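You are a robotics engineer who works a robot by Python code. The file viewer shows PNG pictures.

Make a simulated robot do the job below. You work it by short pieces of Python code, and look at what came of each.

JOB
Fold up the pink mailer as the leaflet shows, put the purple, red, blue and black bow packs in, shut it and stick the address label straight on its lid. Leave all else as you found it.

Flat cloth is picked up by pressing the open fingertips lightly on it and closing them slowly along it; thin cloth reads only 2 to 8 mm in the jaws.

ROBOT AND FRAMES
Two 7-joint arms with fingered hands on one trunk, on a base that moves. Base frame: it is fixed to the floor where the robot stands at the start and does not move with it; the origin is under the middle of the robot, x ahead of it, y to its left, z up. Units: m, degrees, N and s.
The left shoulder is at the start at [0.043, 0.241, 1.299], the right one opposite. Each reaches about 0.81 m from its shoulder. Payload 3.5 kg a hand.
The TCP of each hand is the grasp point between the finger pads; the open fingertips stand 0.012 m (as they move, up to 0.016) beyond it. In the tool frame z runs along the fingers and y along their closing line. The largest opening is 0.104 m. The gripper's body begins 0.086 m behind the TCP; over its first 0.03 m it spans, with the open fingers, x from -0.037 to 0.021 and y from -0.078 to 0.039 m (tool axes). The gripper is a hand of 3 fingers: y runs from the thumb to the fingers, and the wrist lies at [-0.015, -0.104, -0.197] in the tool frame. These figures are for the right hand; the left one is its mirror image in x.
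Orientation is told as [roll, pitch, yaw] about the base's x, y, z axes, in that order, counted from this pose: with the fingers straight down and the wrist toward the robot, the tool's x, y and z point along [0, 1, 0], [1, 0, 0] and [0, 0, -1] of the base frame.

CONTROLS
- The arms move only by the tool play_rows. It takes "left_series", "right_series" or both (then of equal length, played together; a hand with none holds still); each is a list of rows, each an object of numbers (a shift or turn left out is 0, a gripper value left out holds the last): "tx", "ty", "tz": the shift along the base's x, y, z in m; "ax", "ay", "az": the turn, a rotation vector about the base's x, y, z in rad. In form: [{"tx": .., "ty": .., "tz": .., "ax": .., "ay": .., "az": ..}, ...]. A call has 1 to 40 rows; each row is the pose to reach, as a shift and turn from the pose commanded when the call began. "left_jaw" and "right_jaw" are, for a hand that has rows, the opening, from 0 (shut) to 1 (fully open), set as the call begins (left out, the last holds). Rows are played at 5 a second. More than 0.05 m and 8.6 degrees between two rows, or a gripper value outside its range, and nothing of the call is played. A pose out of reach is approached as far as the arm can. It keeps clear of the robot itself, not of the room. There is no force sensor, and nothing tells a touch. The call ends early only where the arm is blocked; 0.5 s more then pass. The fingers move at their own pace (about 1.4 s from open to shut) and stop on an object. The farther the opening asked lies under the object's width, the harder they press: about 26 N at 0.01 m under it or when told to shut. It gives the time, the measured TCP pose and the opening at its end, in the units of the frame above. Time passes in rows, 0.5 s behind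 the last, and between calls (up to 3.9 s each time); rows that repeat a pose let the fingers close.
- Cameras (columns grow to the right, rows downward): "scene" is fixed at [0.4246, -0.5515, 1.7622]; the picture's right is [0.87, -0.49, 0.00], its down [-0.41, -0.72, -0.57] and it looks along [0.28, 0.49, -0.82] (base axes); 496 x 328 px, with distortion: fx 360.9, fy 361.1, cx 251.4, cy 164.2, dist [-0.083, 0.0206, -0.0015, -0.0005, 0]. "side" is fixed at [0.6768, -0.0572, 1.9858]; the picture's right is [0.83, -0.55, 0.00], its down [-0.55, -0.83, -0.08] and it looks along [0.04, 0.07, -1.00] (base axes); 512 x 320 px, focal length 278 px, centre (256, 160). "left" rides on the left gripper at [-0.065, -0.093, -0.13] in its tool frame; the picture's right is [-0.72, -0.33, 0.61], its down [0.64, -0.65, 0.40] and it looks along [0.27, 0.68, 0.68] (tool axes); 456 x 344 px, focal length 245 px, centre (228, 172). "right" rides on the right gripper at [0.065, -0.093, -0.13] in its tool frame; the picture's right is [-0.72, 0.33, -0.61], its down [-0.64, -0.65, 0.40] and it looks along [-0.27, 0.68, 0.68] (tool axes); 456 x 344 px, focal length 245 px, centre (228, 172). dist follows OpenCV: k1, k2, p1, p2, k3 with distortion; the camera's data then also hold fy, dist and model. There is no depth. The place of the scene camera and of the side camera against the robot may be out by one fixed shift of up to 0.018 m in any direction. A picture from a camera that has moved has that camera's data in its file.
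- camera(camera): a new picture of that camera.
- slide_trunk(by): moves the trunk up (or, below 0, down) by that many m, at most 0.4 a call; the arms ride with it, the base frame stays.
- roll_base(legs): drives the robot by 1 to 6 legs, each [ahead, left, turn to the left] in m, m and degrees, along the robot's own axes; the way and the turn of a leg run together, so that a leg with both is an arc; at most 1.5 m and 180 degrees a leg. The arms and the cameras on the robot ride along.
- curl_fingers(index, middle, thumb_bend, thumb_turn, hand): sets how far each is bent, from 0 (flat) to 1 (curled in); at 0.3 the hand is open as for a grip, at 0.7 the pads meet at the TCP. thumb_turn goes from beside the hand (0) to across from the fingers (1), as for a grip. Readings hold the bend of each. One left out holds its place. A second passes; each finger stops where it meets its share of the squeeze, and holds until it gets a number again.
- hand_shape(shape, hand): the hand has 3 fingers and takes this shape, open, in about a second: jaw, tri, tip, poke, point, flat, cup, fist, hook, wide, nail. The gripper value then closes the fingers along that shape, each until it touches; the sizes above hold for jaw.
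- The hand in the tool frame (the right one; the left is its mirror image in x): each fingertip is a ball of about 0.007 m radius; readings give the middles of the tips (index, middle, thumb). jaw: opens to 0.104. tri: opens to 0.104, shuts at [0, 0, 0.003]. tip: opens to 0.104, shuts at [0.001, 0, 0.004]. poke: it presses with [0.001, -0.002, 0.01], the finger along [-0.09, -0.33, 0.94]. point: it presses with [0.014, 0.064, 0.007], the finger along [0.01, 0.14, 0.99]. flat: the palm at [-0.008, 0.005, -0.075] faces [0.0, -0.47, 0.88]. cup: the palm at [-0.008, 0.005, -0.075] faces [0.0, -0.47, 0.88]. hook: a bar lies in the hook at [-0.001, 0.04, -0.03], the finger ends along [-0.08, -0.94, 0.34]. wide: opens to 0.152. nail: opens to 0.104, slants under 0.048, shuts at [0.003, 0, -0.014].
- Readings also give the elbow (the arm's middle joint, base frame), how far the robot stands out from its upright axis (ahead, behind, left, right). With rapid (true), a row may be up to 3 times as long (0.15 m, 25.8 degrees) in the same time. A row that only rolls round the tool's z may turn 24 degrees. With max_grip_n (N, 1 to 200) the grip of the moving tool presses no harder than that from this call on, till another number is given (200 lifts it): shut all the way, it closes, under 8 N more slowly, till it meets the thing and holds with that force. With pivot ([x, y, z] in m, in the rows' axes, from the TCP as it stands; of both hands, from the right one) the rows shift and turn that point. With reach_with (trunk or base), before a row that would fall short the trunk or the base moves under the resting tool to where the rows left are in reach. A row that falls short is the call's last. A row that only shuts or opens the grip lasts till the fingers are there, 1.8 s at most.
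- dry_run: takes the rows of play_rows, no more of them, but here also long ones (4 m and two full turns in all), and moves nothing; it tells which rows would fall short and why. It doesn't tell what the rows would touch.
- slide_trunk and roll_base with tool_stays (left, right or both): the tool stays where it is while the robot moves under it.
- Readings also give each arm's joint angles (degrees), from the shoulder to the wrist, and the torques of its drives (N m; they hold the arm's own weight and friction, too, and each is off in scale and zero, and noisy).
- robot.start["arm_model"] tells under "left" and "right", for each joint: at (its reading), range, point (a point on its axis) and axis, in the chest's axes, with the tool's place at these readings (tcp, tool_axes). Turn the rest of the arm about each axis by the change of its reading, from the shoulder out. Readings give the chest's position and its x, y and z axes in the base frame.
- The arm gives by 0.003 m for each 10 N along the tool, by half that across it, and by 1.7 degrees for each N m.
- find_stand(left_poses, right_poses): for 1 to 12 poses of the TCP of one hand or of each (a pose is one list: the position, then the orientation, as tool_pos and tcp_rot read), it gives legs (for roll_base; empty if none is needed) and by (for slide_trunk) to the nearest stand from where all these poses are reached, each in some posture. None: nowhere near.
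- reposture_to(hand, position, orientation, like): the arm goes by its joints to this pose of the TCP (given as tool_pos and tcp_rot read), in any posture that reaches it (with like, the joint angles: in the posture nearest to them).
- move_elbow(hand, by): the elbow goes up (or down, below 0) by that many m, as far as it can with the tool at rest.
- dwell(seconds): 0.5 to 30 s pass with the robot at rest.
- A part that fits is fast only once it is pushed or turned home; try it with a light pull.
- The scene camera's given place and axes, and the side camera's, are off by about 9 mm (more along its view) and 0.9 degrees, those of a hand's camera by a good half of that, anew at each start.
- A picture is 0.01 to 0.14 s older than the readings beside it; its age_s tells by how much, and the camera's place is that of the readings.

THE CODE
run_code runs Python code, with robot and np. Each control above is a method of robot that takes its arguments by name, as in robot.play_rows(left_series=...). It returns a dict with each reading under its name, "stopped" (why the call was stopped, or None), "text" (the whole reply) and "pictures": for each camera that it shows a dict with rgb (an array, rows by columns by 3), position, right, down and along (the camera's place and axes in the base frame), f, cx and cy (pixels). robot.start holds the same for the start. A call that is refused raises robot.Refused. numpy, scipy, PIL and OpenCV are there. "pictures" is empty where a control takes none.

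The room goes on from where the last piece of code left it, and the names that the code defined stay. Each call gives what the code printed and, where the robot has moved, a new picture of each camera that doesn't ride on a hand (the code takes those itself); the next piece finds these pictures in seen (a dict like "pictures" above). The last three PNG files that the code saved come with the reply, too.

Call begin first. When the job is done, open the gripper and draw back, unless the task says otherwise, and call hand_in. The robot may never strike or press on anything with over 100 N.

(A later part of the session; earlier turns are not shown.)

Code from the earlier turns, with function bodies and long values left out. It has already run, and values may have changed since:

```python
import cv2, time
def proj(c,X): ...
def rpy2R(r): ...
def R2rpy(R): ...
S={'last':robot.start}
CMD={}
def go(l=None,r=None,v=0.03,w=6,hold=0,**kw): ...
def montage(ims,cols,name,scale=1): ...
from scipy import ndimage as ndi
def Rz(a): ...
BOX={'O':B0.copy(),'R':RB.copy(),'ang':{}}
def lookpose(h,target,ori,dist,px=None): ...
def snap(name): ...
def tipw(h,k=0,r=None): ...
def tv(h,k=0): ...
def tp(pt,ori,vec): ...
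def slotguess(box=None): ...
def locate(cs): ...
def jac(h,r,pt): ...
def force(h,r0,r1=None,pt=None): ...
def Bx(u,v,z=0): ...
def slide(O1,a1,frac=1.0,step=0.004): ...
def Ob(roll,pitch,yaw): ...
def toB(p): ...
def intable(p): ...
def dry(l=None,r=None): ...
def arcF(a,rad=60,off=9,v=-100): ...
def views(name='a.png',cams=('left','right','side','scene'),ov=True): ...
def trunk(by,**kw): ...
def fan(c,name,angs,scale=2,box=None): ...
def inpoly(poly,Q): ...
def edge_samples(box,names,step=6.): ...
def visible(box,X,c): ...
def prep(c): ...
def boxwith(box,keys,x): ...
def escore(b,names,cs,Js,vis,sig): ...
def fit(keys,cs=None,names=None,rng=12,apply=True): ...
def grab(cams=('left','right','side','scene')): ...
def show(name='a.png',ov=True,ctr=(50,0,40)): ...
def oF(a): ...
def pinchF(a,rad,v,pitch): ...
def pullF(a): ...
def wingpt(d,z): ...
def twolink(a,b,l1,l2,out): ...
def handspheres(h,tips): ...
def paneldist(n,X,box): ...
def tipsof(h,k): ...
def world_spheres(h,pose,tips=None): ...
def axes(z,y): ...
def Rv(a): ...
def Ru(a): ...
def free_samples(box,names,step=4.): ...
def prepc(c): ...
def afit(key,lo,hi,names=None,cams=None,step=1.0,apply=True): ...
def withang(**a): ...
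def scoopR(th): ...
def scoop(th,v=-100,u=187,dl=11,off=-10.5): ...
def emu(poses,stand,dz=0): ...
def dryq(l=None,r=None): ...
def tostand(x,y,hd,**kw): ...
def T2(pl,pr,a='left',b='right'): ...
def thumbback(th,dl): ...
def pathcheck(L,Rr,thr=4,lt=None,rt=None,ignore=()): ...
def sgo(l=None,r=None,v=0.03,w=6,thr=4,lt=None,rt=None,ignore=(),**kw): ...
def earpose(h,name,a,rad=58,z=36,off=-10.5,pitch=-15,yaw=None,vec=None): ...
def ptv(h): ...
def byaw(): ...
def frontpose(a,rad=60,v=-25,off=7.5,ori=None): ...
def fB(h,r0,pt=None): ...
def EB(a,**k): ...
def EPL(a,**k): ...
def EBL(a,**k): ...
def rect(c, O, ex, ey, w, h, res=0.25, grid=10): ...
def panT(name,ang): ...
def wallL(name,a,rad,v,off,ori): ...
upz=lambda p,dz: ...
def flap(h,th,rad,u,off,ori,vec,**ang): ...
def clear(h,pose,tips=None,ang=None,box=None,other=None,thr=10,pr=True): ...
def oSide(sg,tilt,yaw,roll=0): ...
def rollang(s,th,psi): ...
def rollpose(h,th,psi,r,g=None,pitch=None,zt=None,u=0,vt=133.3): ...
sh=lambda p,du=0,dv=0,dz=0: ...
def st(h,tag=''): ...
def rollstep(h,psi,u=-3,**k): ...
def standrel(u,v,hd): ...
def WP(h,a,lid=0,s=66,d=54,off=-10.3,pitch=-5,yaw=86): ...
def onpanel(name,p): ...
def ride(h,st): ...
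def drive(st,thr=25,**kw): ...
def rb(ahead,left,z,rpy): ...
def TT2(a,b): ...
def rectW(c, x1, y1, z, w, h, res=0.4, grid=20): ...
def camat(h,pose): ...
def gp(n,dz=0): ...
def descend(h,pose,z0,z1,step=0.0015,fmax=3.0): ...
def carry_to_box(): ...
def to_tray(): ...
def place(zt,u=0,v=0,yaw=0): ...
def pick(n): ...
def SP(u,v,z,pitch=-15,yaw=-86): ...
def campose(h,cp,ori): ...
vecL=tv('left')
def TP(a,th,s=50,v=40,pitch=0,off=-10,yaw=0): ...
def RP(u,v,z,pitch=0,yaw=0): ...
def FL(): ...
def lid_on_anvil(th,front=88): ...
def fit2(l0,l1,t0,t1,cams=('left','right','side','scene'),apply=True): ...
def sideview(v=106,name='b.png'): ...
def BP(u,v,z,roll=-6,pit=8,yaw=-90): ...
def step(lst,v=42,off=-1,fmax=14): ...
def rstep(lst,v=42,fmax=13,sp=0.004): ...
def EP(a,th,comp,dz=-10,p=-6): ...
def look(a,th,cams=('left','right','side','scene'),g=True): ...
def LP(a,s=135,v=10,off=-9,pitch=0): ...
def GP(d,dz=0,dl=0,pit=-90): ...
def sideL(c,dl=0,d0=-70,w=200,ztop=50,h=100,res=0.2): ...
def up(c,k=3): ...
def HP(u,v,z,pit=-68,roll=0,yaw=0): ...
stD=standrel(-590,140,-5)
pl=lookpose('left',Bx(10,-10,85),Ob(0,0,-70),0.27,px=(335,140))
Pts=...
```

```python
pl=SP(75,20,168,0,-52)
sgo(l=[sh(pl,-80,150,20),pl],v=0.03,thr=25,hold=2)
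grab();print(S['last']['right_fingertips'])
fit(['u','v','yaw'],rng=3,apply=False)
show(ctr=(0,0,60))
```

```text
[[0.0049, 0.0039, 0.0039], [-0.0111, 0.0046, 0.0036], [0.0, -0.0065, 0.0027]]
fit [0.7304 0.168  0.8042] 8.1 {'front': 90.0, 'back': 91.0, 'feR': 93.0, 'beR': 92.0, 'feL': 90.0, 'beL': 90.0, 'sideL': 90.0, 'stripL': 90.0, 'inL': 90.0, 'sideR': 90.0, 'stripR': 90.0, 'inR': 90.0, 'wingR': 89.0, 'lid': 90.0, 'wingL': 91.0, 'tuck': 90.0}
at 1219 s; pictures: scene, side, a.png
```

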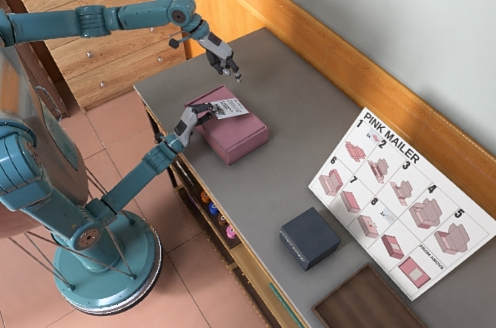

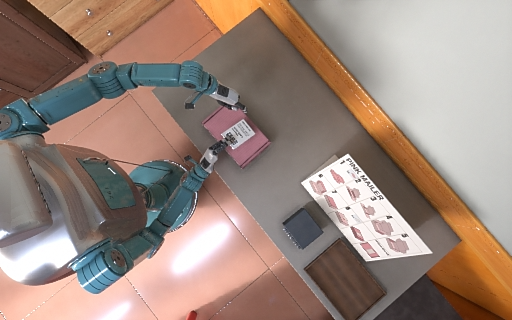

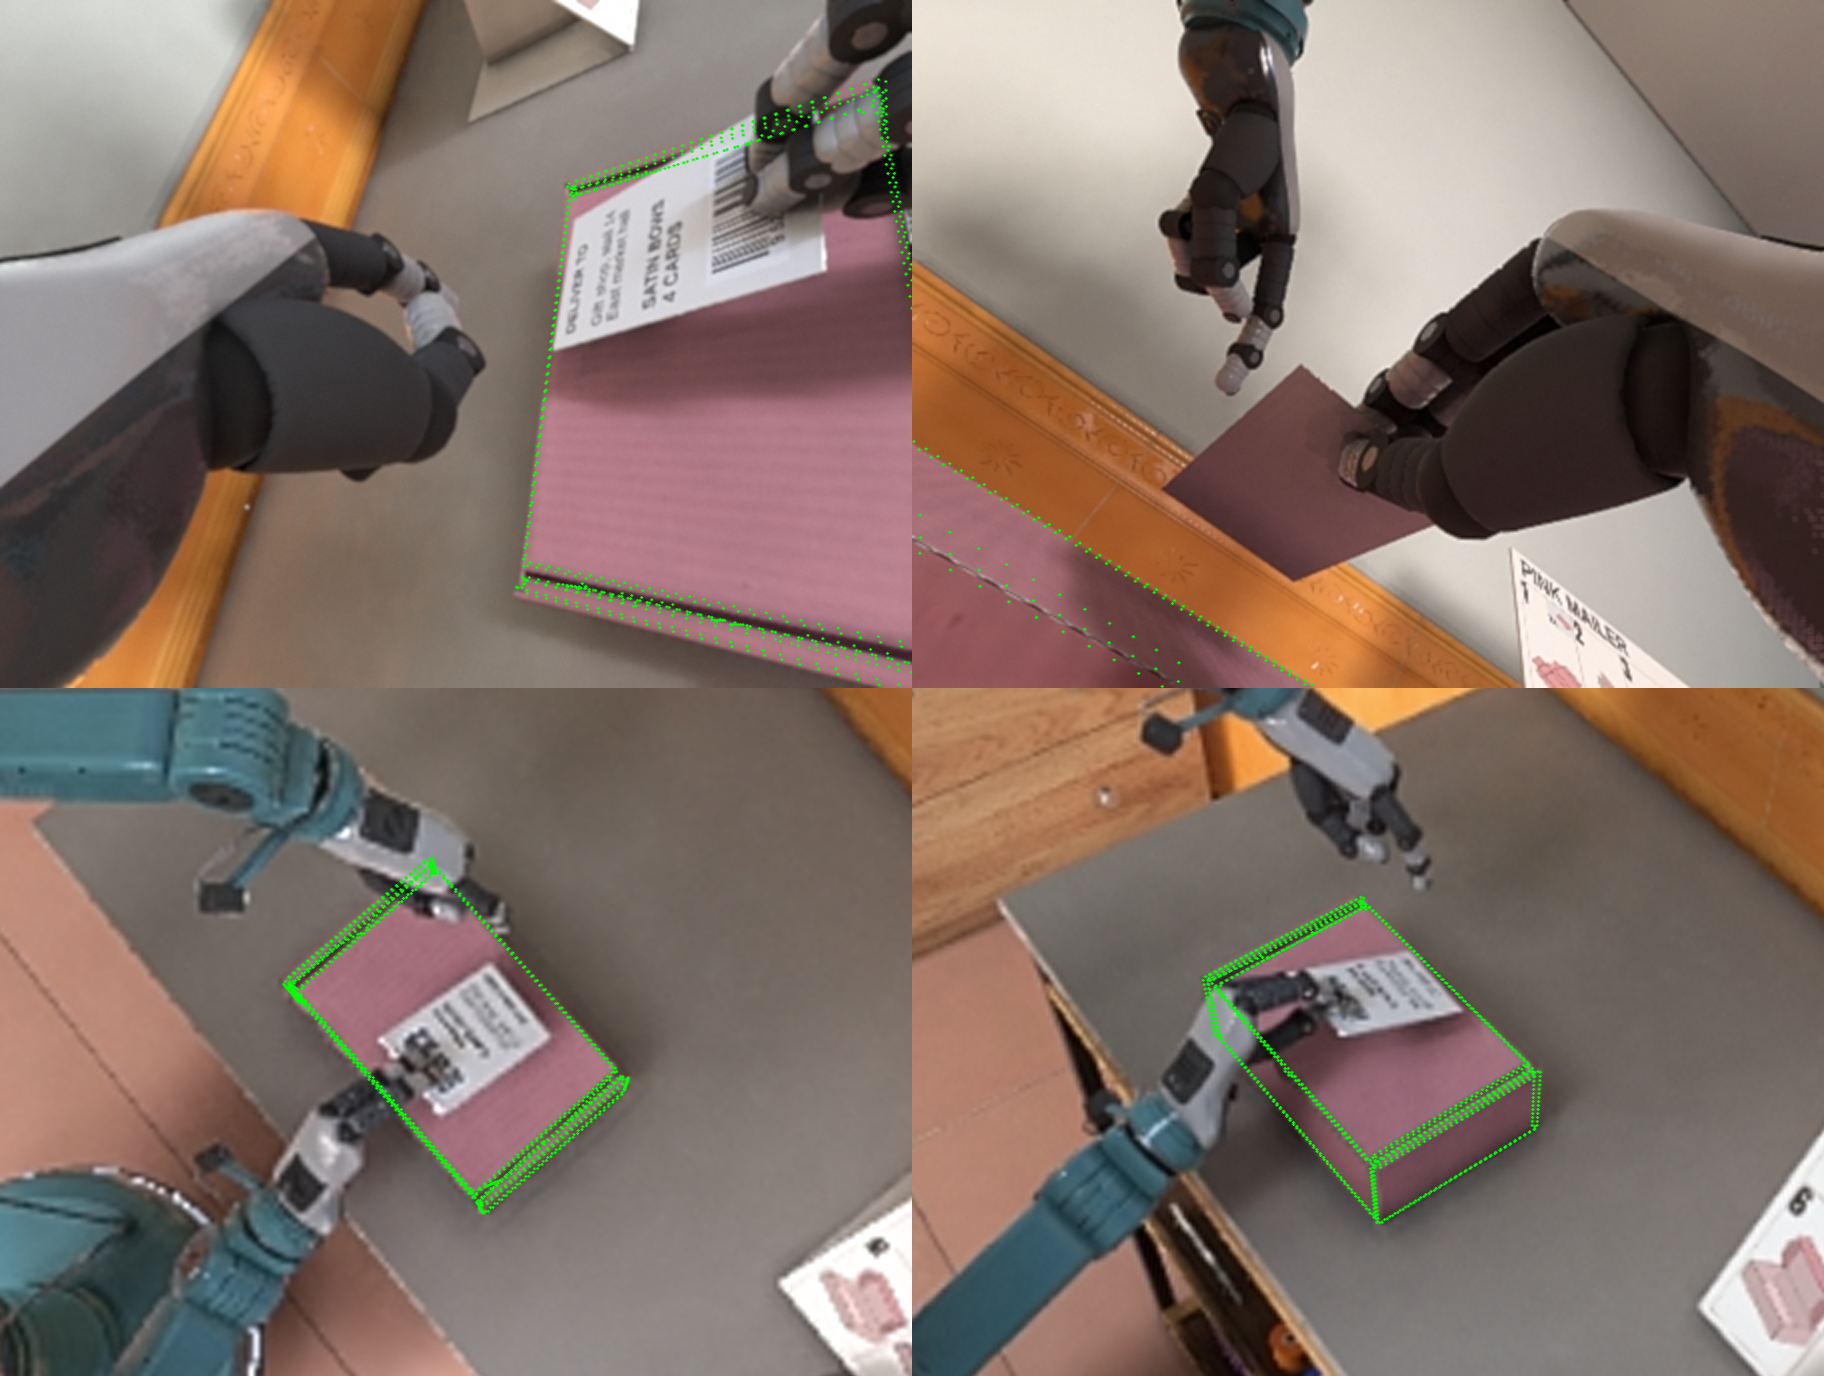

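```python
from scipy.optimize import least_squares
from scipy.spatial.transform import Rotation as Rot
LW,LL=76.3,114.5
def labR(x): return Rot.from_euler('ZYX',x[3:6],degrees=True).as_matrix()   # yaw,pitch,roll in box frame
def labpts(x,P): return BOX['O']+((np.array(P,float)@labR(x).T+x[:3])@BOX['R'].T)/1000
CN={'FL':(-LL/2,LW/2,0),'FR':(-LL/2,-LW/2,0),'BL':(LL/2,LW/2,0),'BR':(LL/2,-LW/2,0)}
def labinit(obs,x0):
    f=lambda x:np.concatenate([proj(S['c'][n],labpts(x,[CN[k]]))[0]-np.array(p) for n,k,p in obs])
    s=least_squares(f,x0);print('init',np.round(s.x,1),np.round(s.fun,1));return s.x
def labedges():
    P=[];T=[]
    for t in np.linspace(-LL/2+22,LL/2-3,24):
        for sg in(1,-1): P.append((t,sg*LW/2,0));T.append((1,0,0))
    for t in np.linspace(-LL/2+3,-LL/2+20,5): P.append((t,LW/2,0));T.append((1,0,0))
    for t in np.linspace(-LW/2+3,LW/2-3,20): P.append((LL/2,t,0));T.append((0,1,0))
    for t in np.linspace(20,LW/2-3,6): P.append((-LL/2,t,0));T.append((0,1,0))
    return np.array(P,float),np.array(T,float)
def labfit(x,cams=('left','right','side','scene'),wts=None,rng=(3,2,1.5),pr=True):
    P,T=labedges();wts=wts or {'left':1,'right':1,'side':0.7,'scene':0.7}
    for R_ in rng:
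        obs=[]
        for n in cams:
            c=S['c'][n];img=ndi.gaussian_filter(c['rgb'].astype(float),(0.6,0.6,0));uv=proj(c,labpts(x,P));d=proj(c,labpts(x,P+T))-uv;d/=np.linalg.norm(d,axis=1)[:,None];nn=np.c_[-d[:,1],d[:,0]]
            ts=np.arange(-R_,R_+.01,0.1);Q=uv[:,None]+ts[None,:,None]*nn[:,None]
            g=0
            for k in range(3):
                a=ndi.map_coordinates(img[...,k],[Q[...,1]+.5*nn[:,1:2]-.5,Q[...,0]+.5*nn[:,0:1]-.5],order=1,mode='nearest');b=ndi.map_coordinates(img[...,k],[Q[...,1]-.5*nn[:,1:2]-.5,Q[...,0]-.5*nn[:,0:1]-.5],order=1,mode='nearest');g=g+(a-b)**2
            g=np.sqrt(g);j=g.argmax(1);ok=(g.max(1)>14)&(j>0)&(j<len(ts)-1)&(uv[:,0]>2)&(uv[:,1]>2)&(uv[:,0]<c['rgb'].shape[1]-2)&(uv[:,1]<c['rgb'].shape[0]-2)
            obs.append((n,P[ok],(uv+ts[j][:,None]*nn)[ok],nn[ok]))
        f=lambda x:np.concatenate([wts[n]*((proj(S['c'][n],labpts(x,Pk))-q)*nk).sum(1) for n,Pk,q,nk in obs if len(Pk)])
        s=least_squares(f,x,loss='soft_l1',f_scale=0.4);x=s.x
    if pr: print(cams,'centre',np.round(x[:3],1),'yaw,pitch,roll',np.round(x[3:],1),'n',[len(o[1]) for o in obs],'rms',round(float(np.sqrt((s.fun**2).mean())),2),'BL',np.round(toB(labpts(x,[CN['BL']])[0]),1),'BR',np.round(toB(labpts(x,[CN['BR']])[0]),1))
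    return x
def labshow(x,name='a.png'):
    ims=[]
    for n in('left','right'):
        c=S['c'][n];im=up(c,2)
        for q in proj(c,labpts(x,labedges()[0]))*2: cv2.circle(im,(int(q[0]),int(q[1])),1,(0,255,0),-1)
        ims.append(im)
    ims.append(rect(S['c']['left'],(95,135,72),(0,-1,0),(-1,0,0),270,190,0.3,10));ims.append(rect(S['c']['side'],(95,135,72),(0,-1,0),(-1,0,0),270,190,0.3,10))
    montage(ims,2,name)
xl=labinit([('left','BL',(277,175)),('left','BR',(287,109)),('left','FL',(413,134.5)),('right','FL',(195,182.5)),('right','BL',(126,245)),('right','BR',(191,290))],[0,-19,125,0,19,0])
xl=labfit(xl);labfit(xl,('left',));labfit(xl,('right',));labfit(xl,('left','right'));labshow(xl)
```

```text
init [ -1.  -20.5 125.6  -1.9  20.5   0.2] [ 0.1  0.7  0.3  1.2 -0.7  2.3  2.6  0.5 -0.  -0.4  1.7 -0.1]
('left', 'right', 'side', 'scene') centre [  0.8 -20.1 125.5] yaw,pitch,roll [-2.2 21.4  0.9] n [73, 79, 78, 73] rms 0.46 BL [ 55.8  16.  105.1] BR [ 52.4 -60.3 104. ]
('left',) centre [ -5.2 -17.5 131.4] yaw,pitch,roll [-0.5 19.   2.5] n [73] rms 0.31 BL [ 49.8  20.1 114.3] BR [ 48.  -56.1 111.1]
('right',) centre [ -0.6 -19.1 124.6] yaw,pitch,roll [-2.2 20.7  0.9] n [79] rms 0.19 BL [ 54.6  17.  104.9] BR [ 51.2 -59.3 103.8]
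('left', 'right') centre [  0.9 -19.9 125.7] yaw,pitch,roll [-2.4 21.7  1. ] n [73, 76] rms 0.57 BL [ 55.9  16.  105.2] BR [ 52.3 -60.2 104. ]
at 1219 s; pictures: a.png
```

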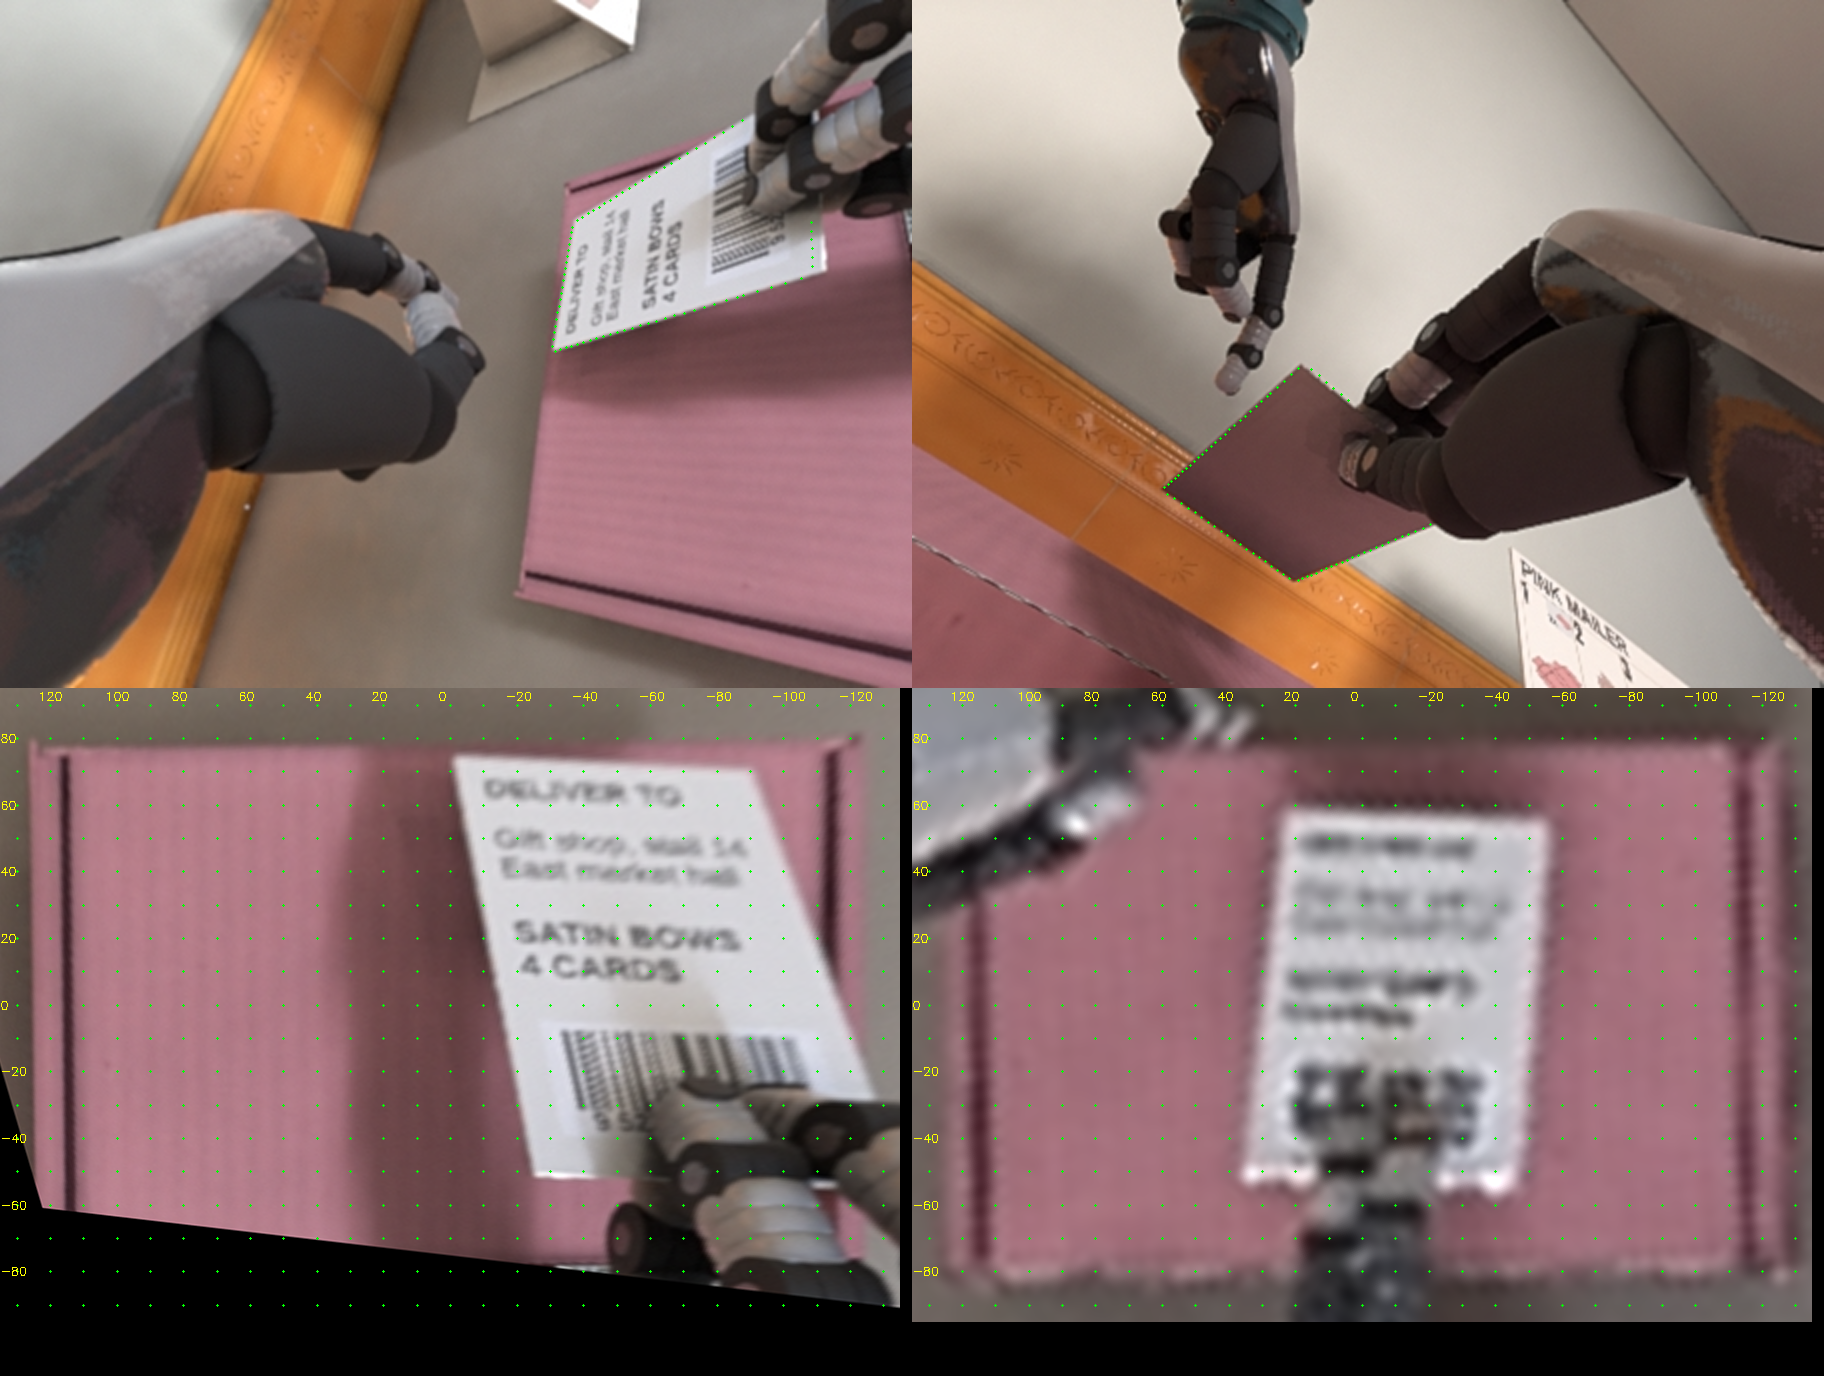

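```python
xw_c=labpts(xl,[(0,0,0)])[0];xw_R=BOX['R']@labR(xl)
BOX['R']=Rz(np.radians(8.4));BOX['O']=np.array([0.7300,0.1681,0.8042])
def tobox(cw,Rw): return np.r_[toB(cw),Rot.from_matrix(BOX['R'].T@Rw).as_euler('ZYX',degrees=True)]
xl=tobox(xw_c,xw_R);print(xl)
UF,VC=56.8,-19.0
def labtarget(zf,pit=20):
    x=np.array([0,0,0,0,pit,0.]);x[:3]=np.array([UF,VC,zf])-labR(x)@np.array([LL/2,0,0]);return x
def handfor(xnow,xt):
    Rn=BOX['R']@labR(xnow);Rt=BOX['R']@labR(xt);dR=Rt@Rn.T;p,R=CMD['right']
    return (Bx(*xt[:3])+dR@(p-Bx(*xnow[:3])),dR@R)
xt=labtarget(83);p=handfor(xl,xt);print(toB(p[0]),R2rpy(BOX['R'].T@p[1]));clear('right',p,thr=30);clear('right',handfor(xl,labtarget(71)),0.12,thr=30)
go(r=[p],v=0.005,w=1.5,quiet=True,hold=2)
grab();xl=labfit(xt,rng=(4,3,2,1.5));labfit(xl,('right',));labshow(xl);print(S['last']['right_fingertips'])
```

```text
[  0.5432 -20.5335 125.4845  -2.8147  21.4245   0.897 ]
[-41.5944 -18.6074 119.3189] [ -4.1025 -77.3573   6.5245]
   r thb1/front:22.3 thb0/front:22.5 thb1/lid:23.9 thb1/tuck:25.0 thb0/lid:25.4 thbT/lid:25.6 thb0/tuck:25.8
   r thb1/lid:3.3 thb1/front:3.4 thbT/lid:4.8 thb1/tuck:5.8 thb0/front:10.0 thbT/front:12.1 thbT/tuck:12.5
('left', 'right', 'side', 'scene') centre [  2.8 -20.4 101.2] yaw,pitch,roll [ 0.1 19.8 -1. ] n [75, 66, 79, 75] rms 0.37 BL [56.4 17.8 81.3] BR [ 57.  -58.5  82.5]
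('right',) centre [  2.6 -20.1 100.8] yaw,pitch,roll [-0.1 19.5 -0.7] n [65] rms 0.18 BL [56.4 18.  81.3] BR [ 56.6 -58.3  82.1]
[[0.0049, 0.0039, 0.0039], [-0.0103, 0.005, 0.004], [0.0, -0.0065, 0.0027]]
at 1221 s; pictures: scene, side, a.png
```

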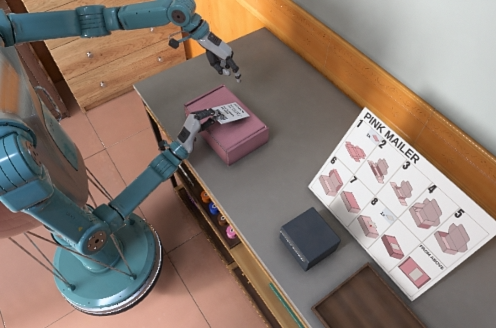

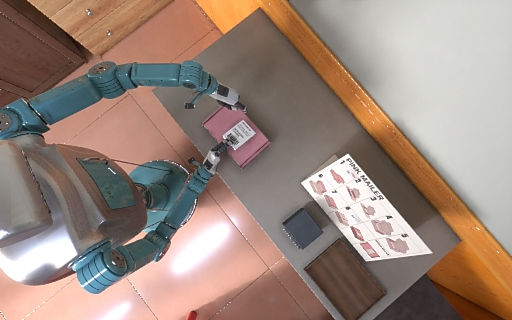

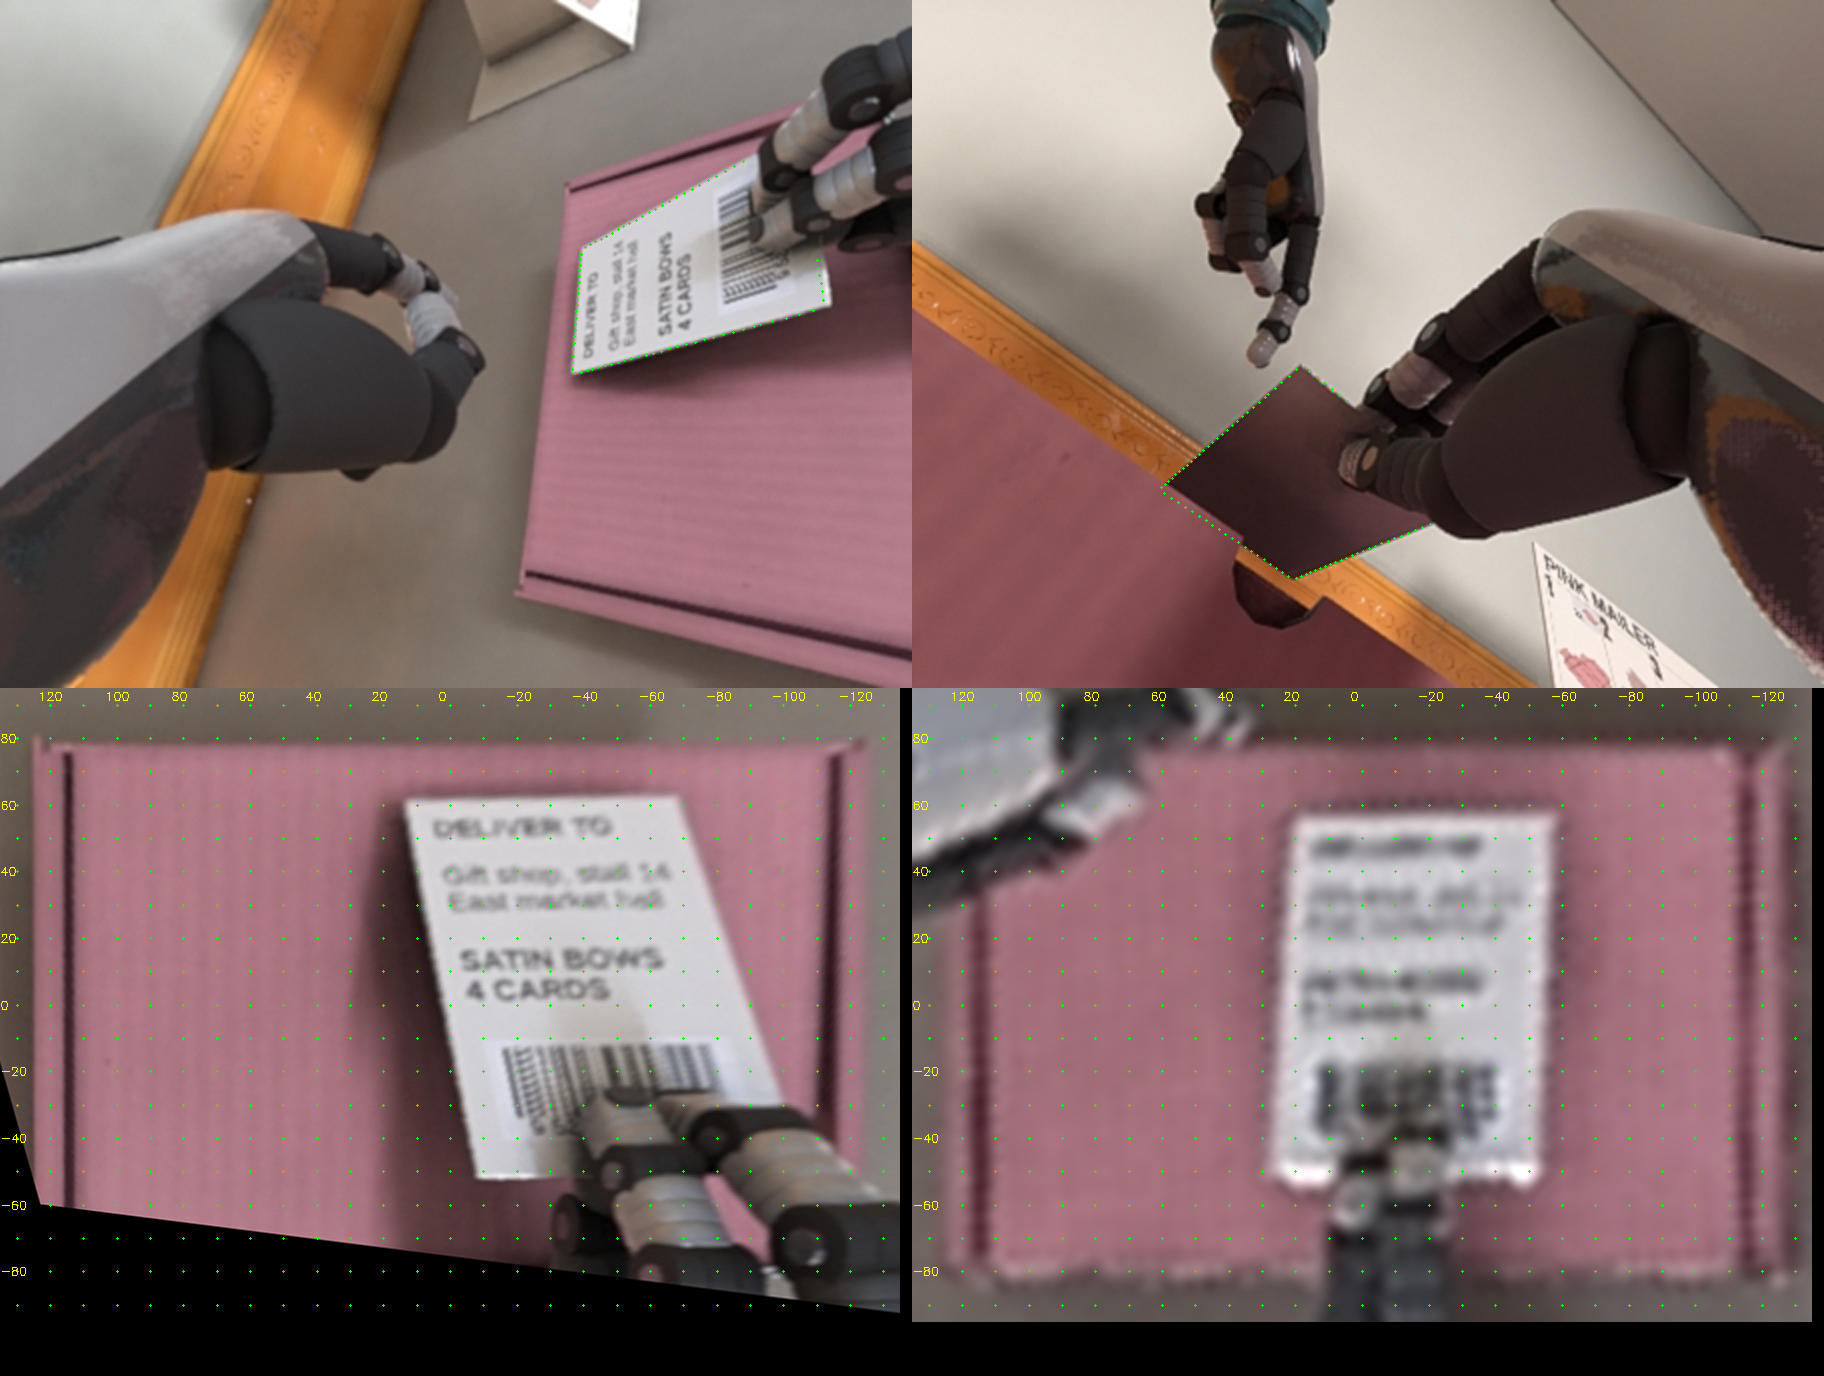

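```python
xt=labtarget(71.3);p=handfor(xl,xt);print(toB(p[0]),R2rpy(BOX['R'].T@p[1]));clear('right',p,thr=30)
pm=(p[0]+[0,0,0.006],p[1])
go(r=[pm],v=0.003,w=1,quiet=True,hold=1)
grab();x1=labfit(xt+[0,0,6,0,0,0],rng=(3,2,1.5))
go(r=[p],v=0.0015,w=1,quiet=True,hold=2)
grab();xl=labfit(xt,rng=(3,2,1.5));labshow(xl);print(S['last']['right_fingertips'])
```

```text
[-41.3413 -17.1329 109.1912] [  0.029  -77.1838   2.0599]
   r thb1/front:12.3 thb1/lid:14.0 thb0/front:14.3 thb1/tuck:15.1 thbT/lid:15.6 thb0/lid:17.3 thb0/tuck:17.5
('left', 'right', 'side', 'scene') centre [  2.8 -17.9  97.2] yaw,pitch,roll [ 0.5 19.7 -1.2] n [77, 30, 79, 74] rms 0.32 BL [56.1 20.7 77.2] BR [ 57.2 -55.6  78.7]
('left', 'right', 'side', 'scene') centre [  1.7 -17.8  91.7] yaw,pitch,roll [ 0.5 19.4 -0.9] n [74, 23, 78, 70] rms 0.3 BL [55.1 20.9 72. ] BR [ 56.2 -55.4  73.2]
[[0.0049, 0.0039, 0.0039], [-0.0103, 0.005, 0.004], [0.0, -0.0065, 0.0027]]
at 1223 s; pictures: scene, side, a.png
```

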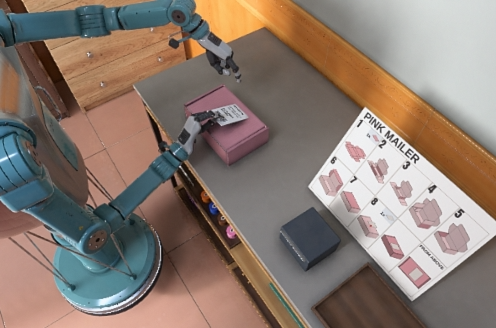

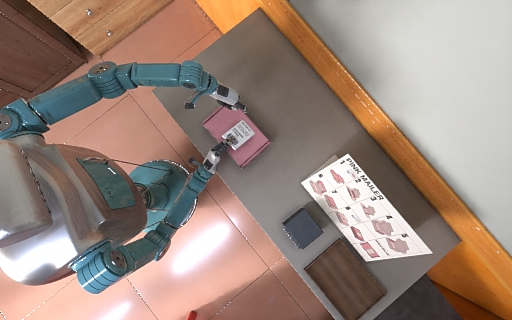

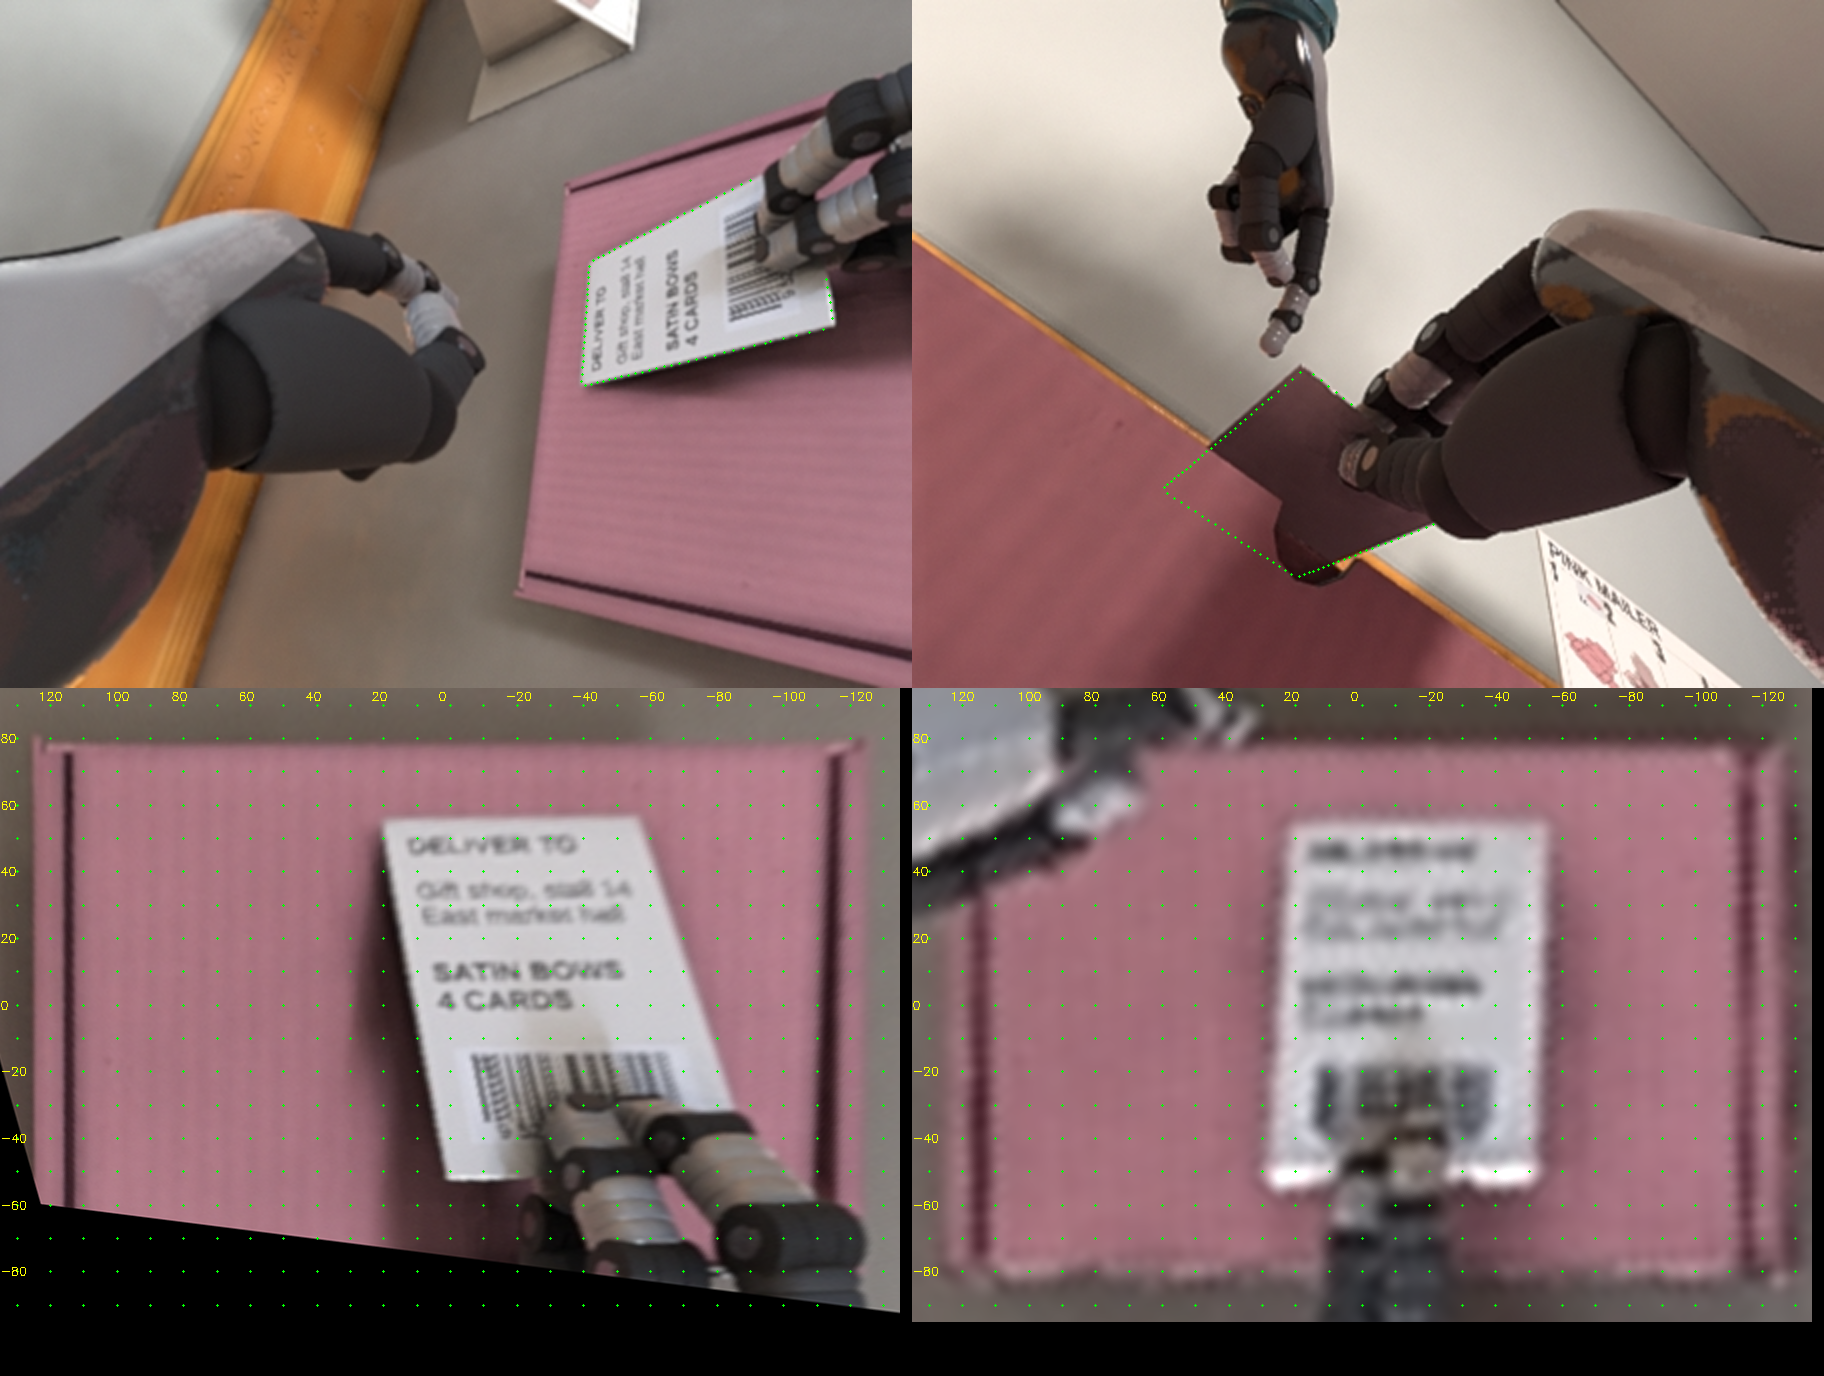

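```python
p=sh(CMD['right'],0.6,-0.7,-1.5)
go(r=[p],v=0.0015,quiet=True,hold=1)
clear('left',SP(48,-19,76,-5,-58),other=(CMD['right'],None),thr=30)
print(dryq(l=[SP(48,-19,110,-5,-58),SP(48,-19,72,-5,-58)]))
sgo(l=[SP(50,-19,115,-5,-58),SP(48.5,-19,90,-5,-58)],v=0.015,thr=6,hold=1)
rL0=S['last'];rR0=S['last']
grab();xl=labfit(xl,rng=(2,1.5))
for z in (85,83,81,79,77,75):
    go(l=[SP(48.5,-19,z,-5,-58)],v=0.002,quiet=True);f=fB('left',rL0);print(z,f,np.round(toB(tipw('left')),1),fB('right',rR0))
    if f[2]>3.5: break
grab();xl=labfit(xl,rng=(3,2,1.5));labshow(xl)
```

```text
l idxT/lid:-2.3 idx2/lid:7.3 thb1/lid:15.3 thbT/lid:16.8 mid1/lid:23.0 idxT/back:23.4 mid2/lid:24.0
OK
('left', 'right', 'side', 'scene') centre [  1.3 -17.8  90.1] yaw,pitch,roll [ 0.3 19.5 -0.5] n [52, 30, 72, 71] rms 0.32 BL [55.  20.6 70.7] BR [ 55.6 -55.7  71.2]
85 [-0.3  0.7  0.1] [ 46.5 -20.5  85.5] [-0.4  0.2  0. ]
83 [-0.1  0.  -0.2] [ 47.4 -20.2  85. ] [-0.4  0.1 -0.1]
81 [ 0.3 -0.1  0. ] [ 47.6 -20.7  80.9] [-0.1  0.3 -0.1]
79 [0.  0.8 1.6] [ 49.  -20.6  81. ] [-0.2 -0.3 -0.4]
77 [0.2 1.  2.6] [ 50.7 -23.7  79.1] [-0.1 -0.2 -0.6]
75 [0.5 0.2 4.6] [ 49.  -22.6  80. ] [-0.4  0.2 -0.3]
('left', 'right', 'side', 'scene') centre [  0.2 -17.6  91. ] yaw,pitch,roll [-0.  19.2 -0.8] n [51, 33, 69, 66] rms 0.44 BL [54.1 20.6 71.7] BR [ 54.4 -55.7  72.7]
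at 1231 s; pictures: scene, side, a.png
```

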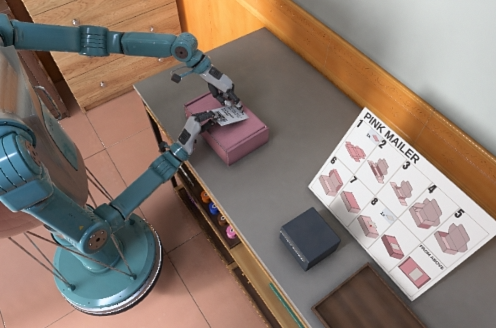

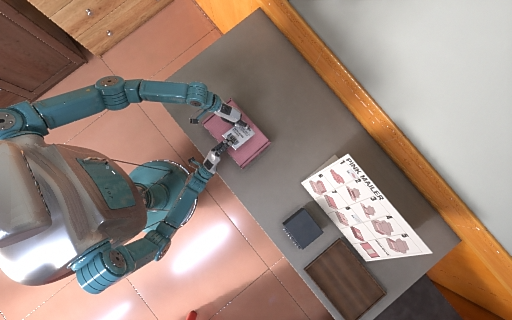

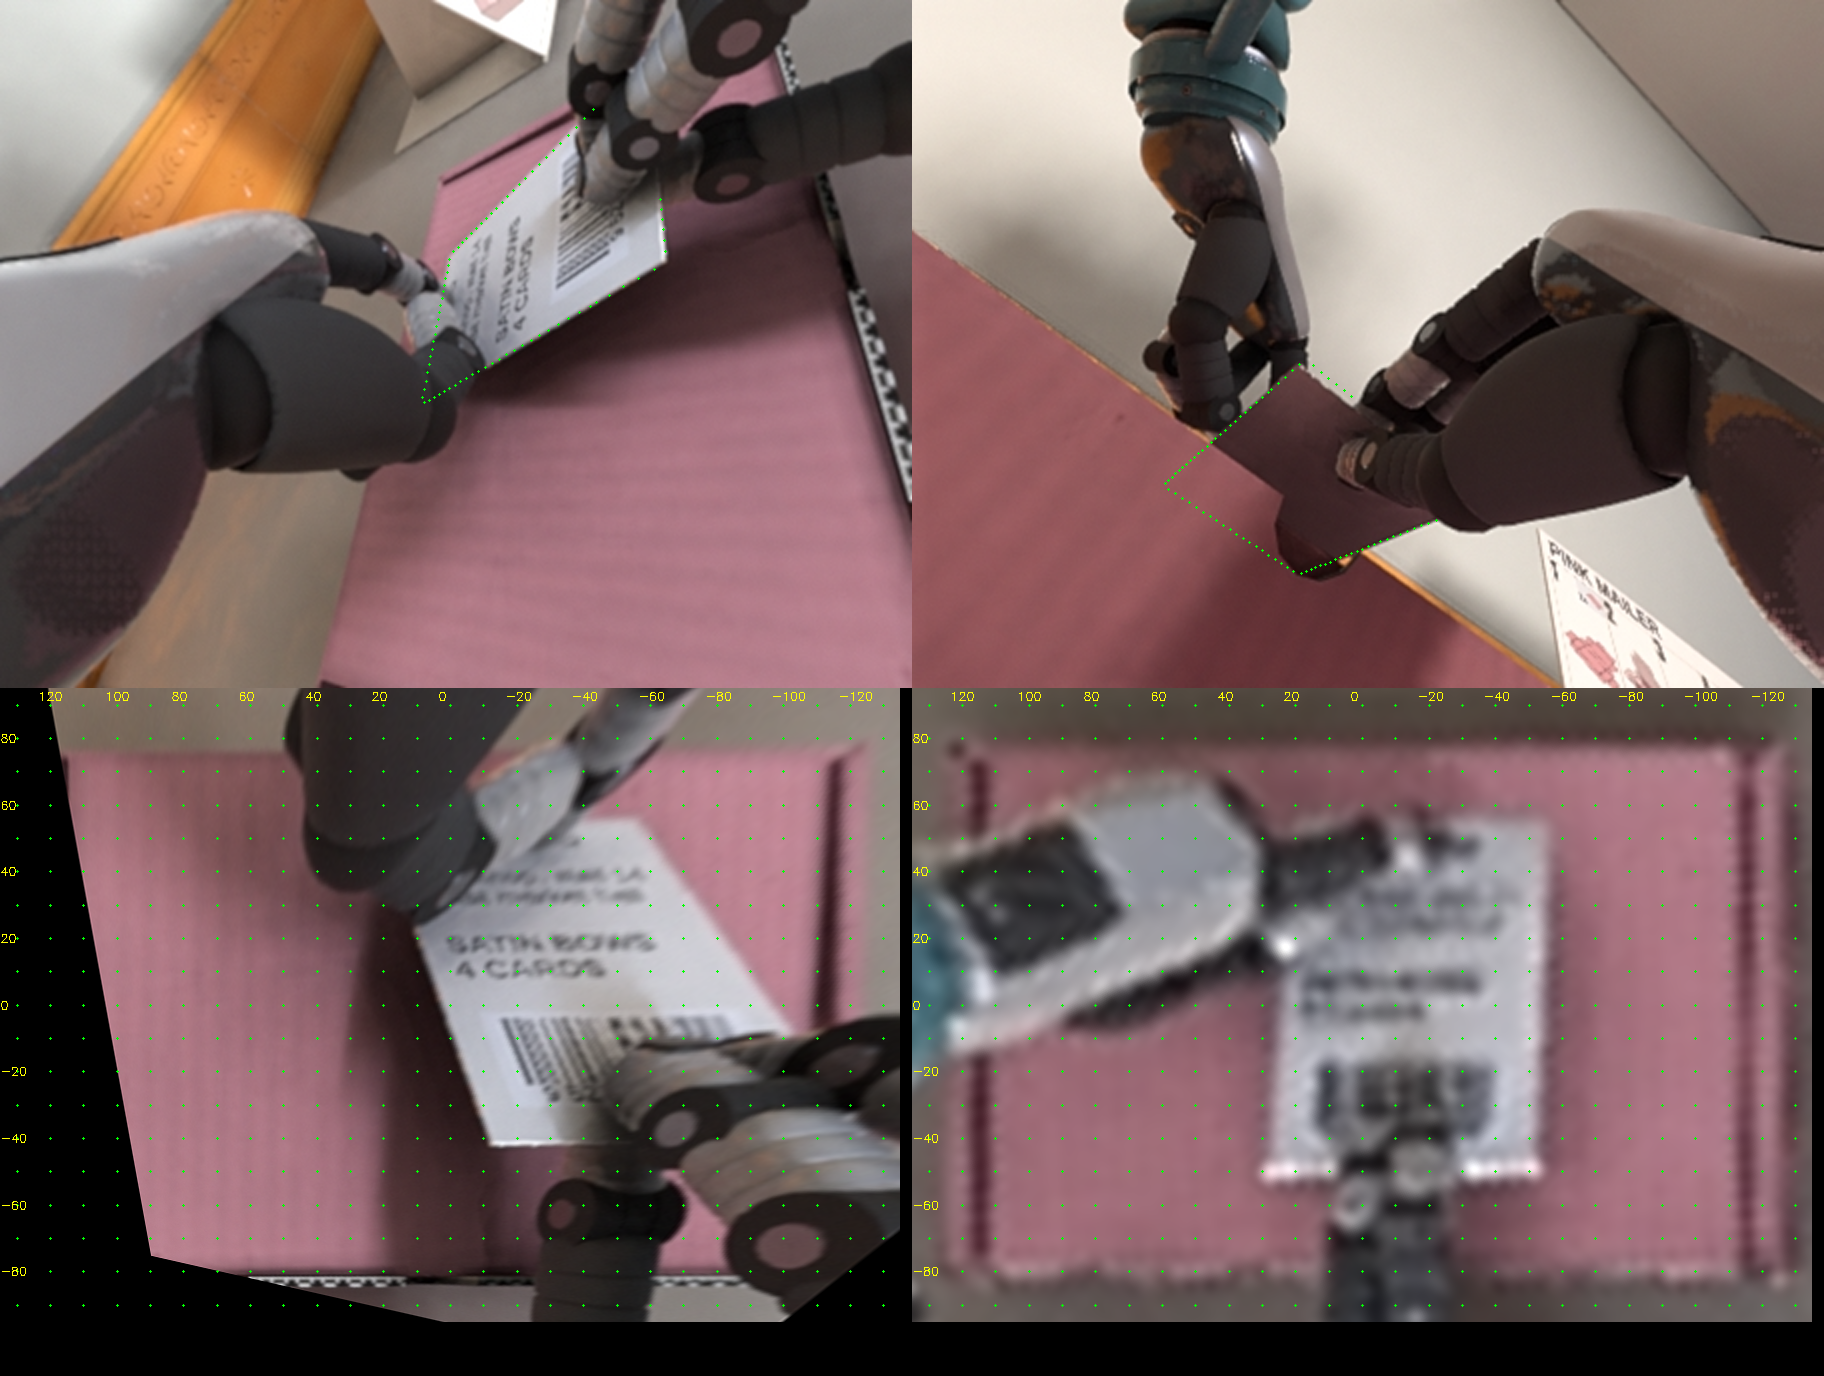

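```python
go(r=[CMD['right']],rj=0.09,hold=4,quiet=True)
print(S['last']['right_fingertips'],S['last']['right_finger_gap'],fB('left',rL0))
clear('right',CMD['right'],thr=15)
grab();xl=labfit(xl+[0,0,-1,0,-1.5,0],rng=(4,3,2,1.5));labshow(xl)
```

```text
[[0.006, 0.012, 0.0043], [-0.011, 0.0109, 0.0041], [0.0004, -0.0126, 0.0027]] 0.0086 [0.4 0.2 5.3]
   r thb1/front:5.2 thb1/lid:5.2 thbT/lid:6.7 thb1/tuck:7.7 thb0/front:10.2 thb0/lid:13.4 thb0/tuck:13.4
('left', 'right', 'side', 'scene') centre [  0.5 -18.3  88.8] yaw,pitch,roll [ 0.3 15.9 -0.6] n [51, 23, 69, 55] rms 0.47 BL [55.2 20.2 72.7] BR [ 55.9 -56.1  73.5]
at 1233 s; pictures: scene, side, a.png
```

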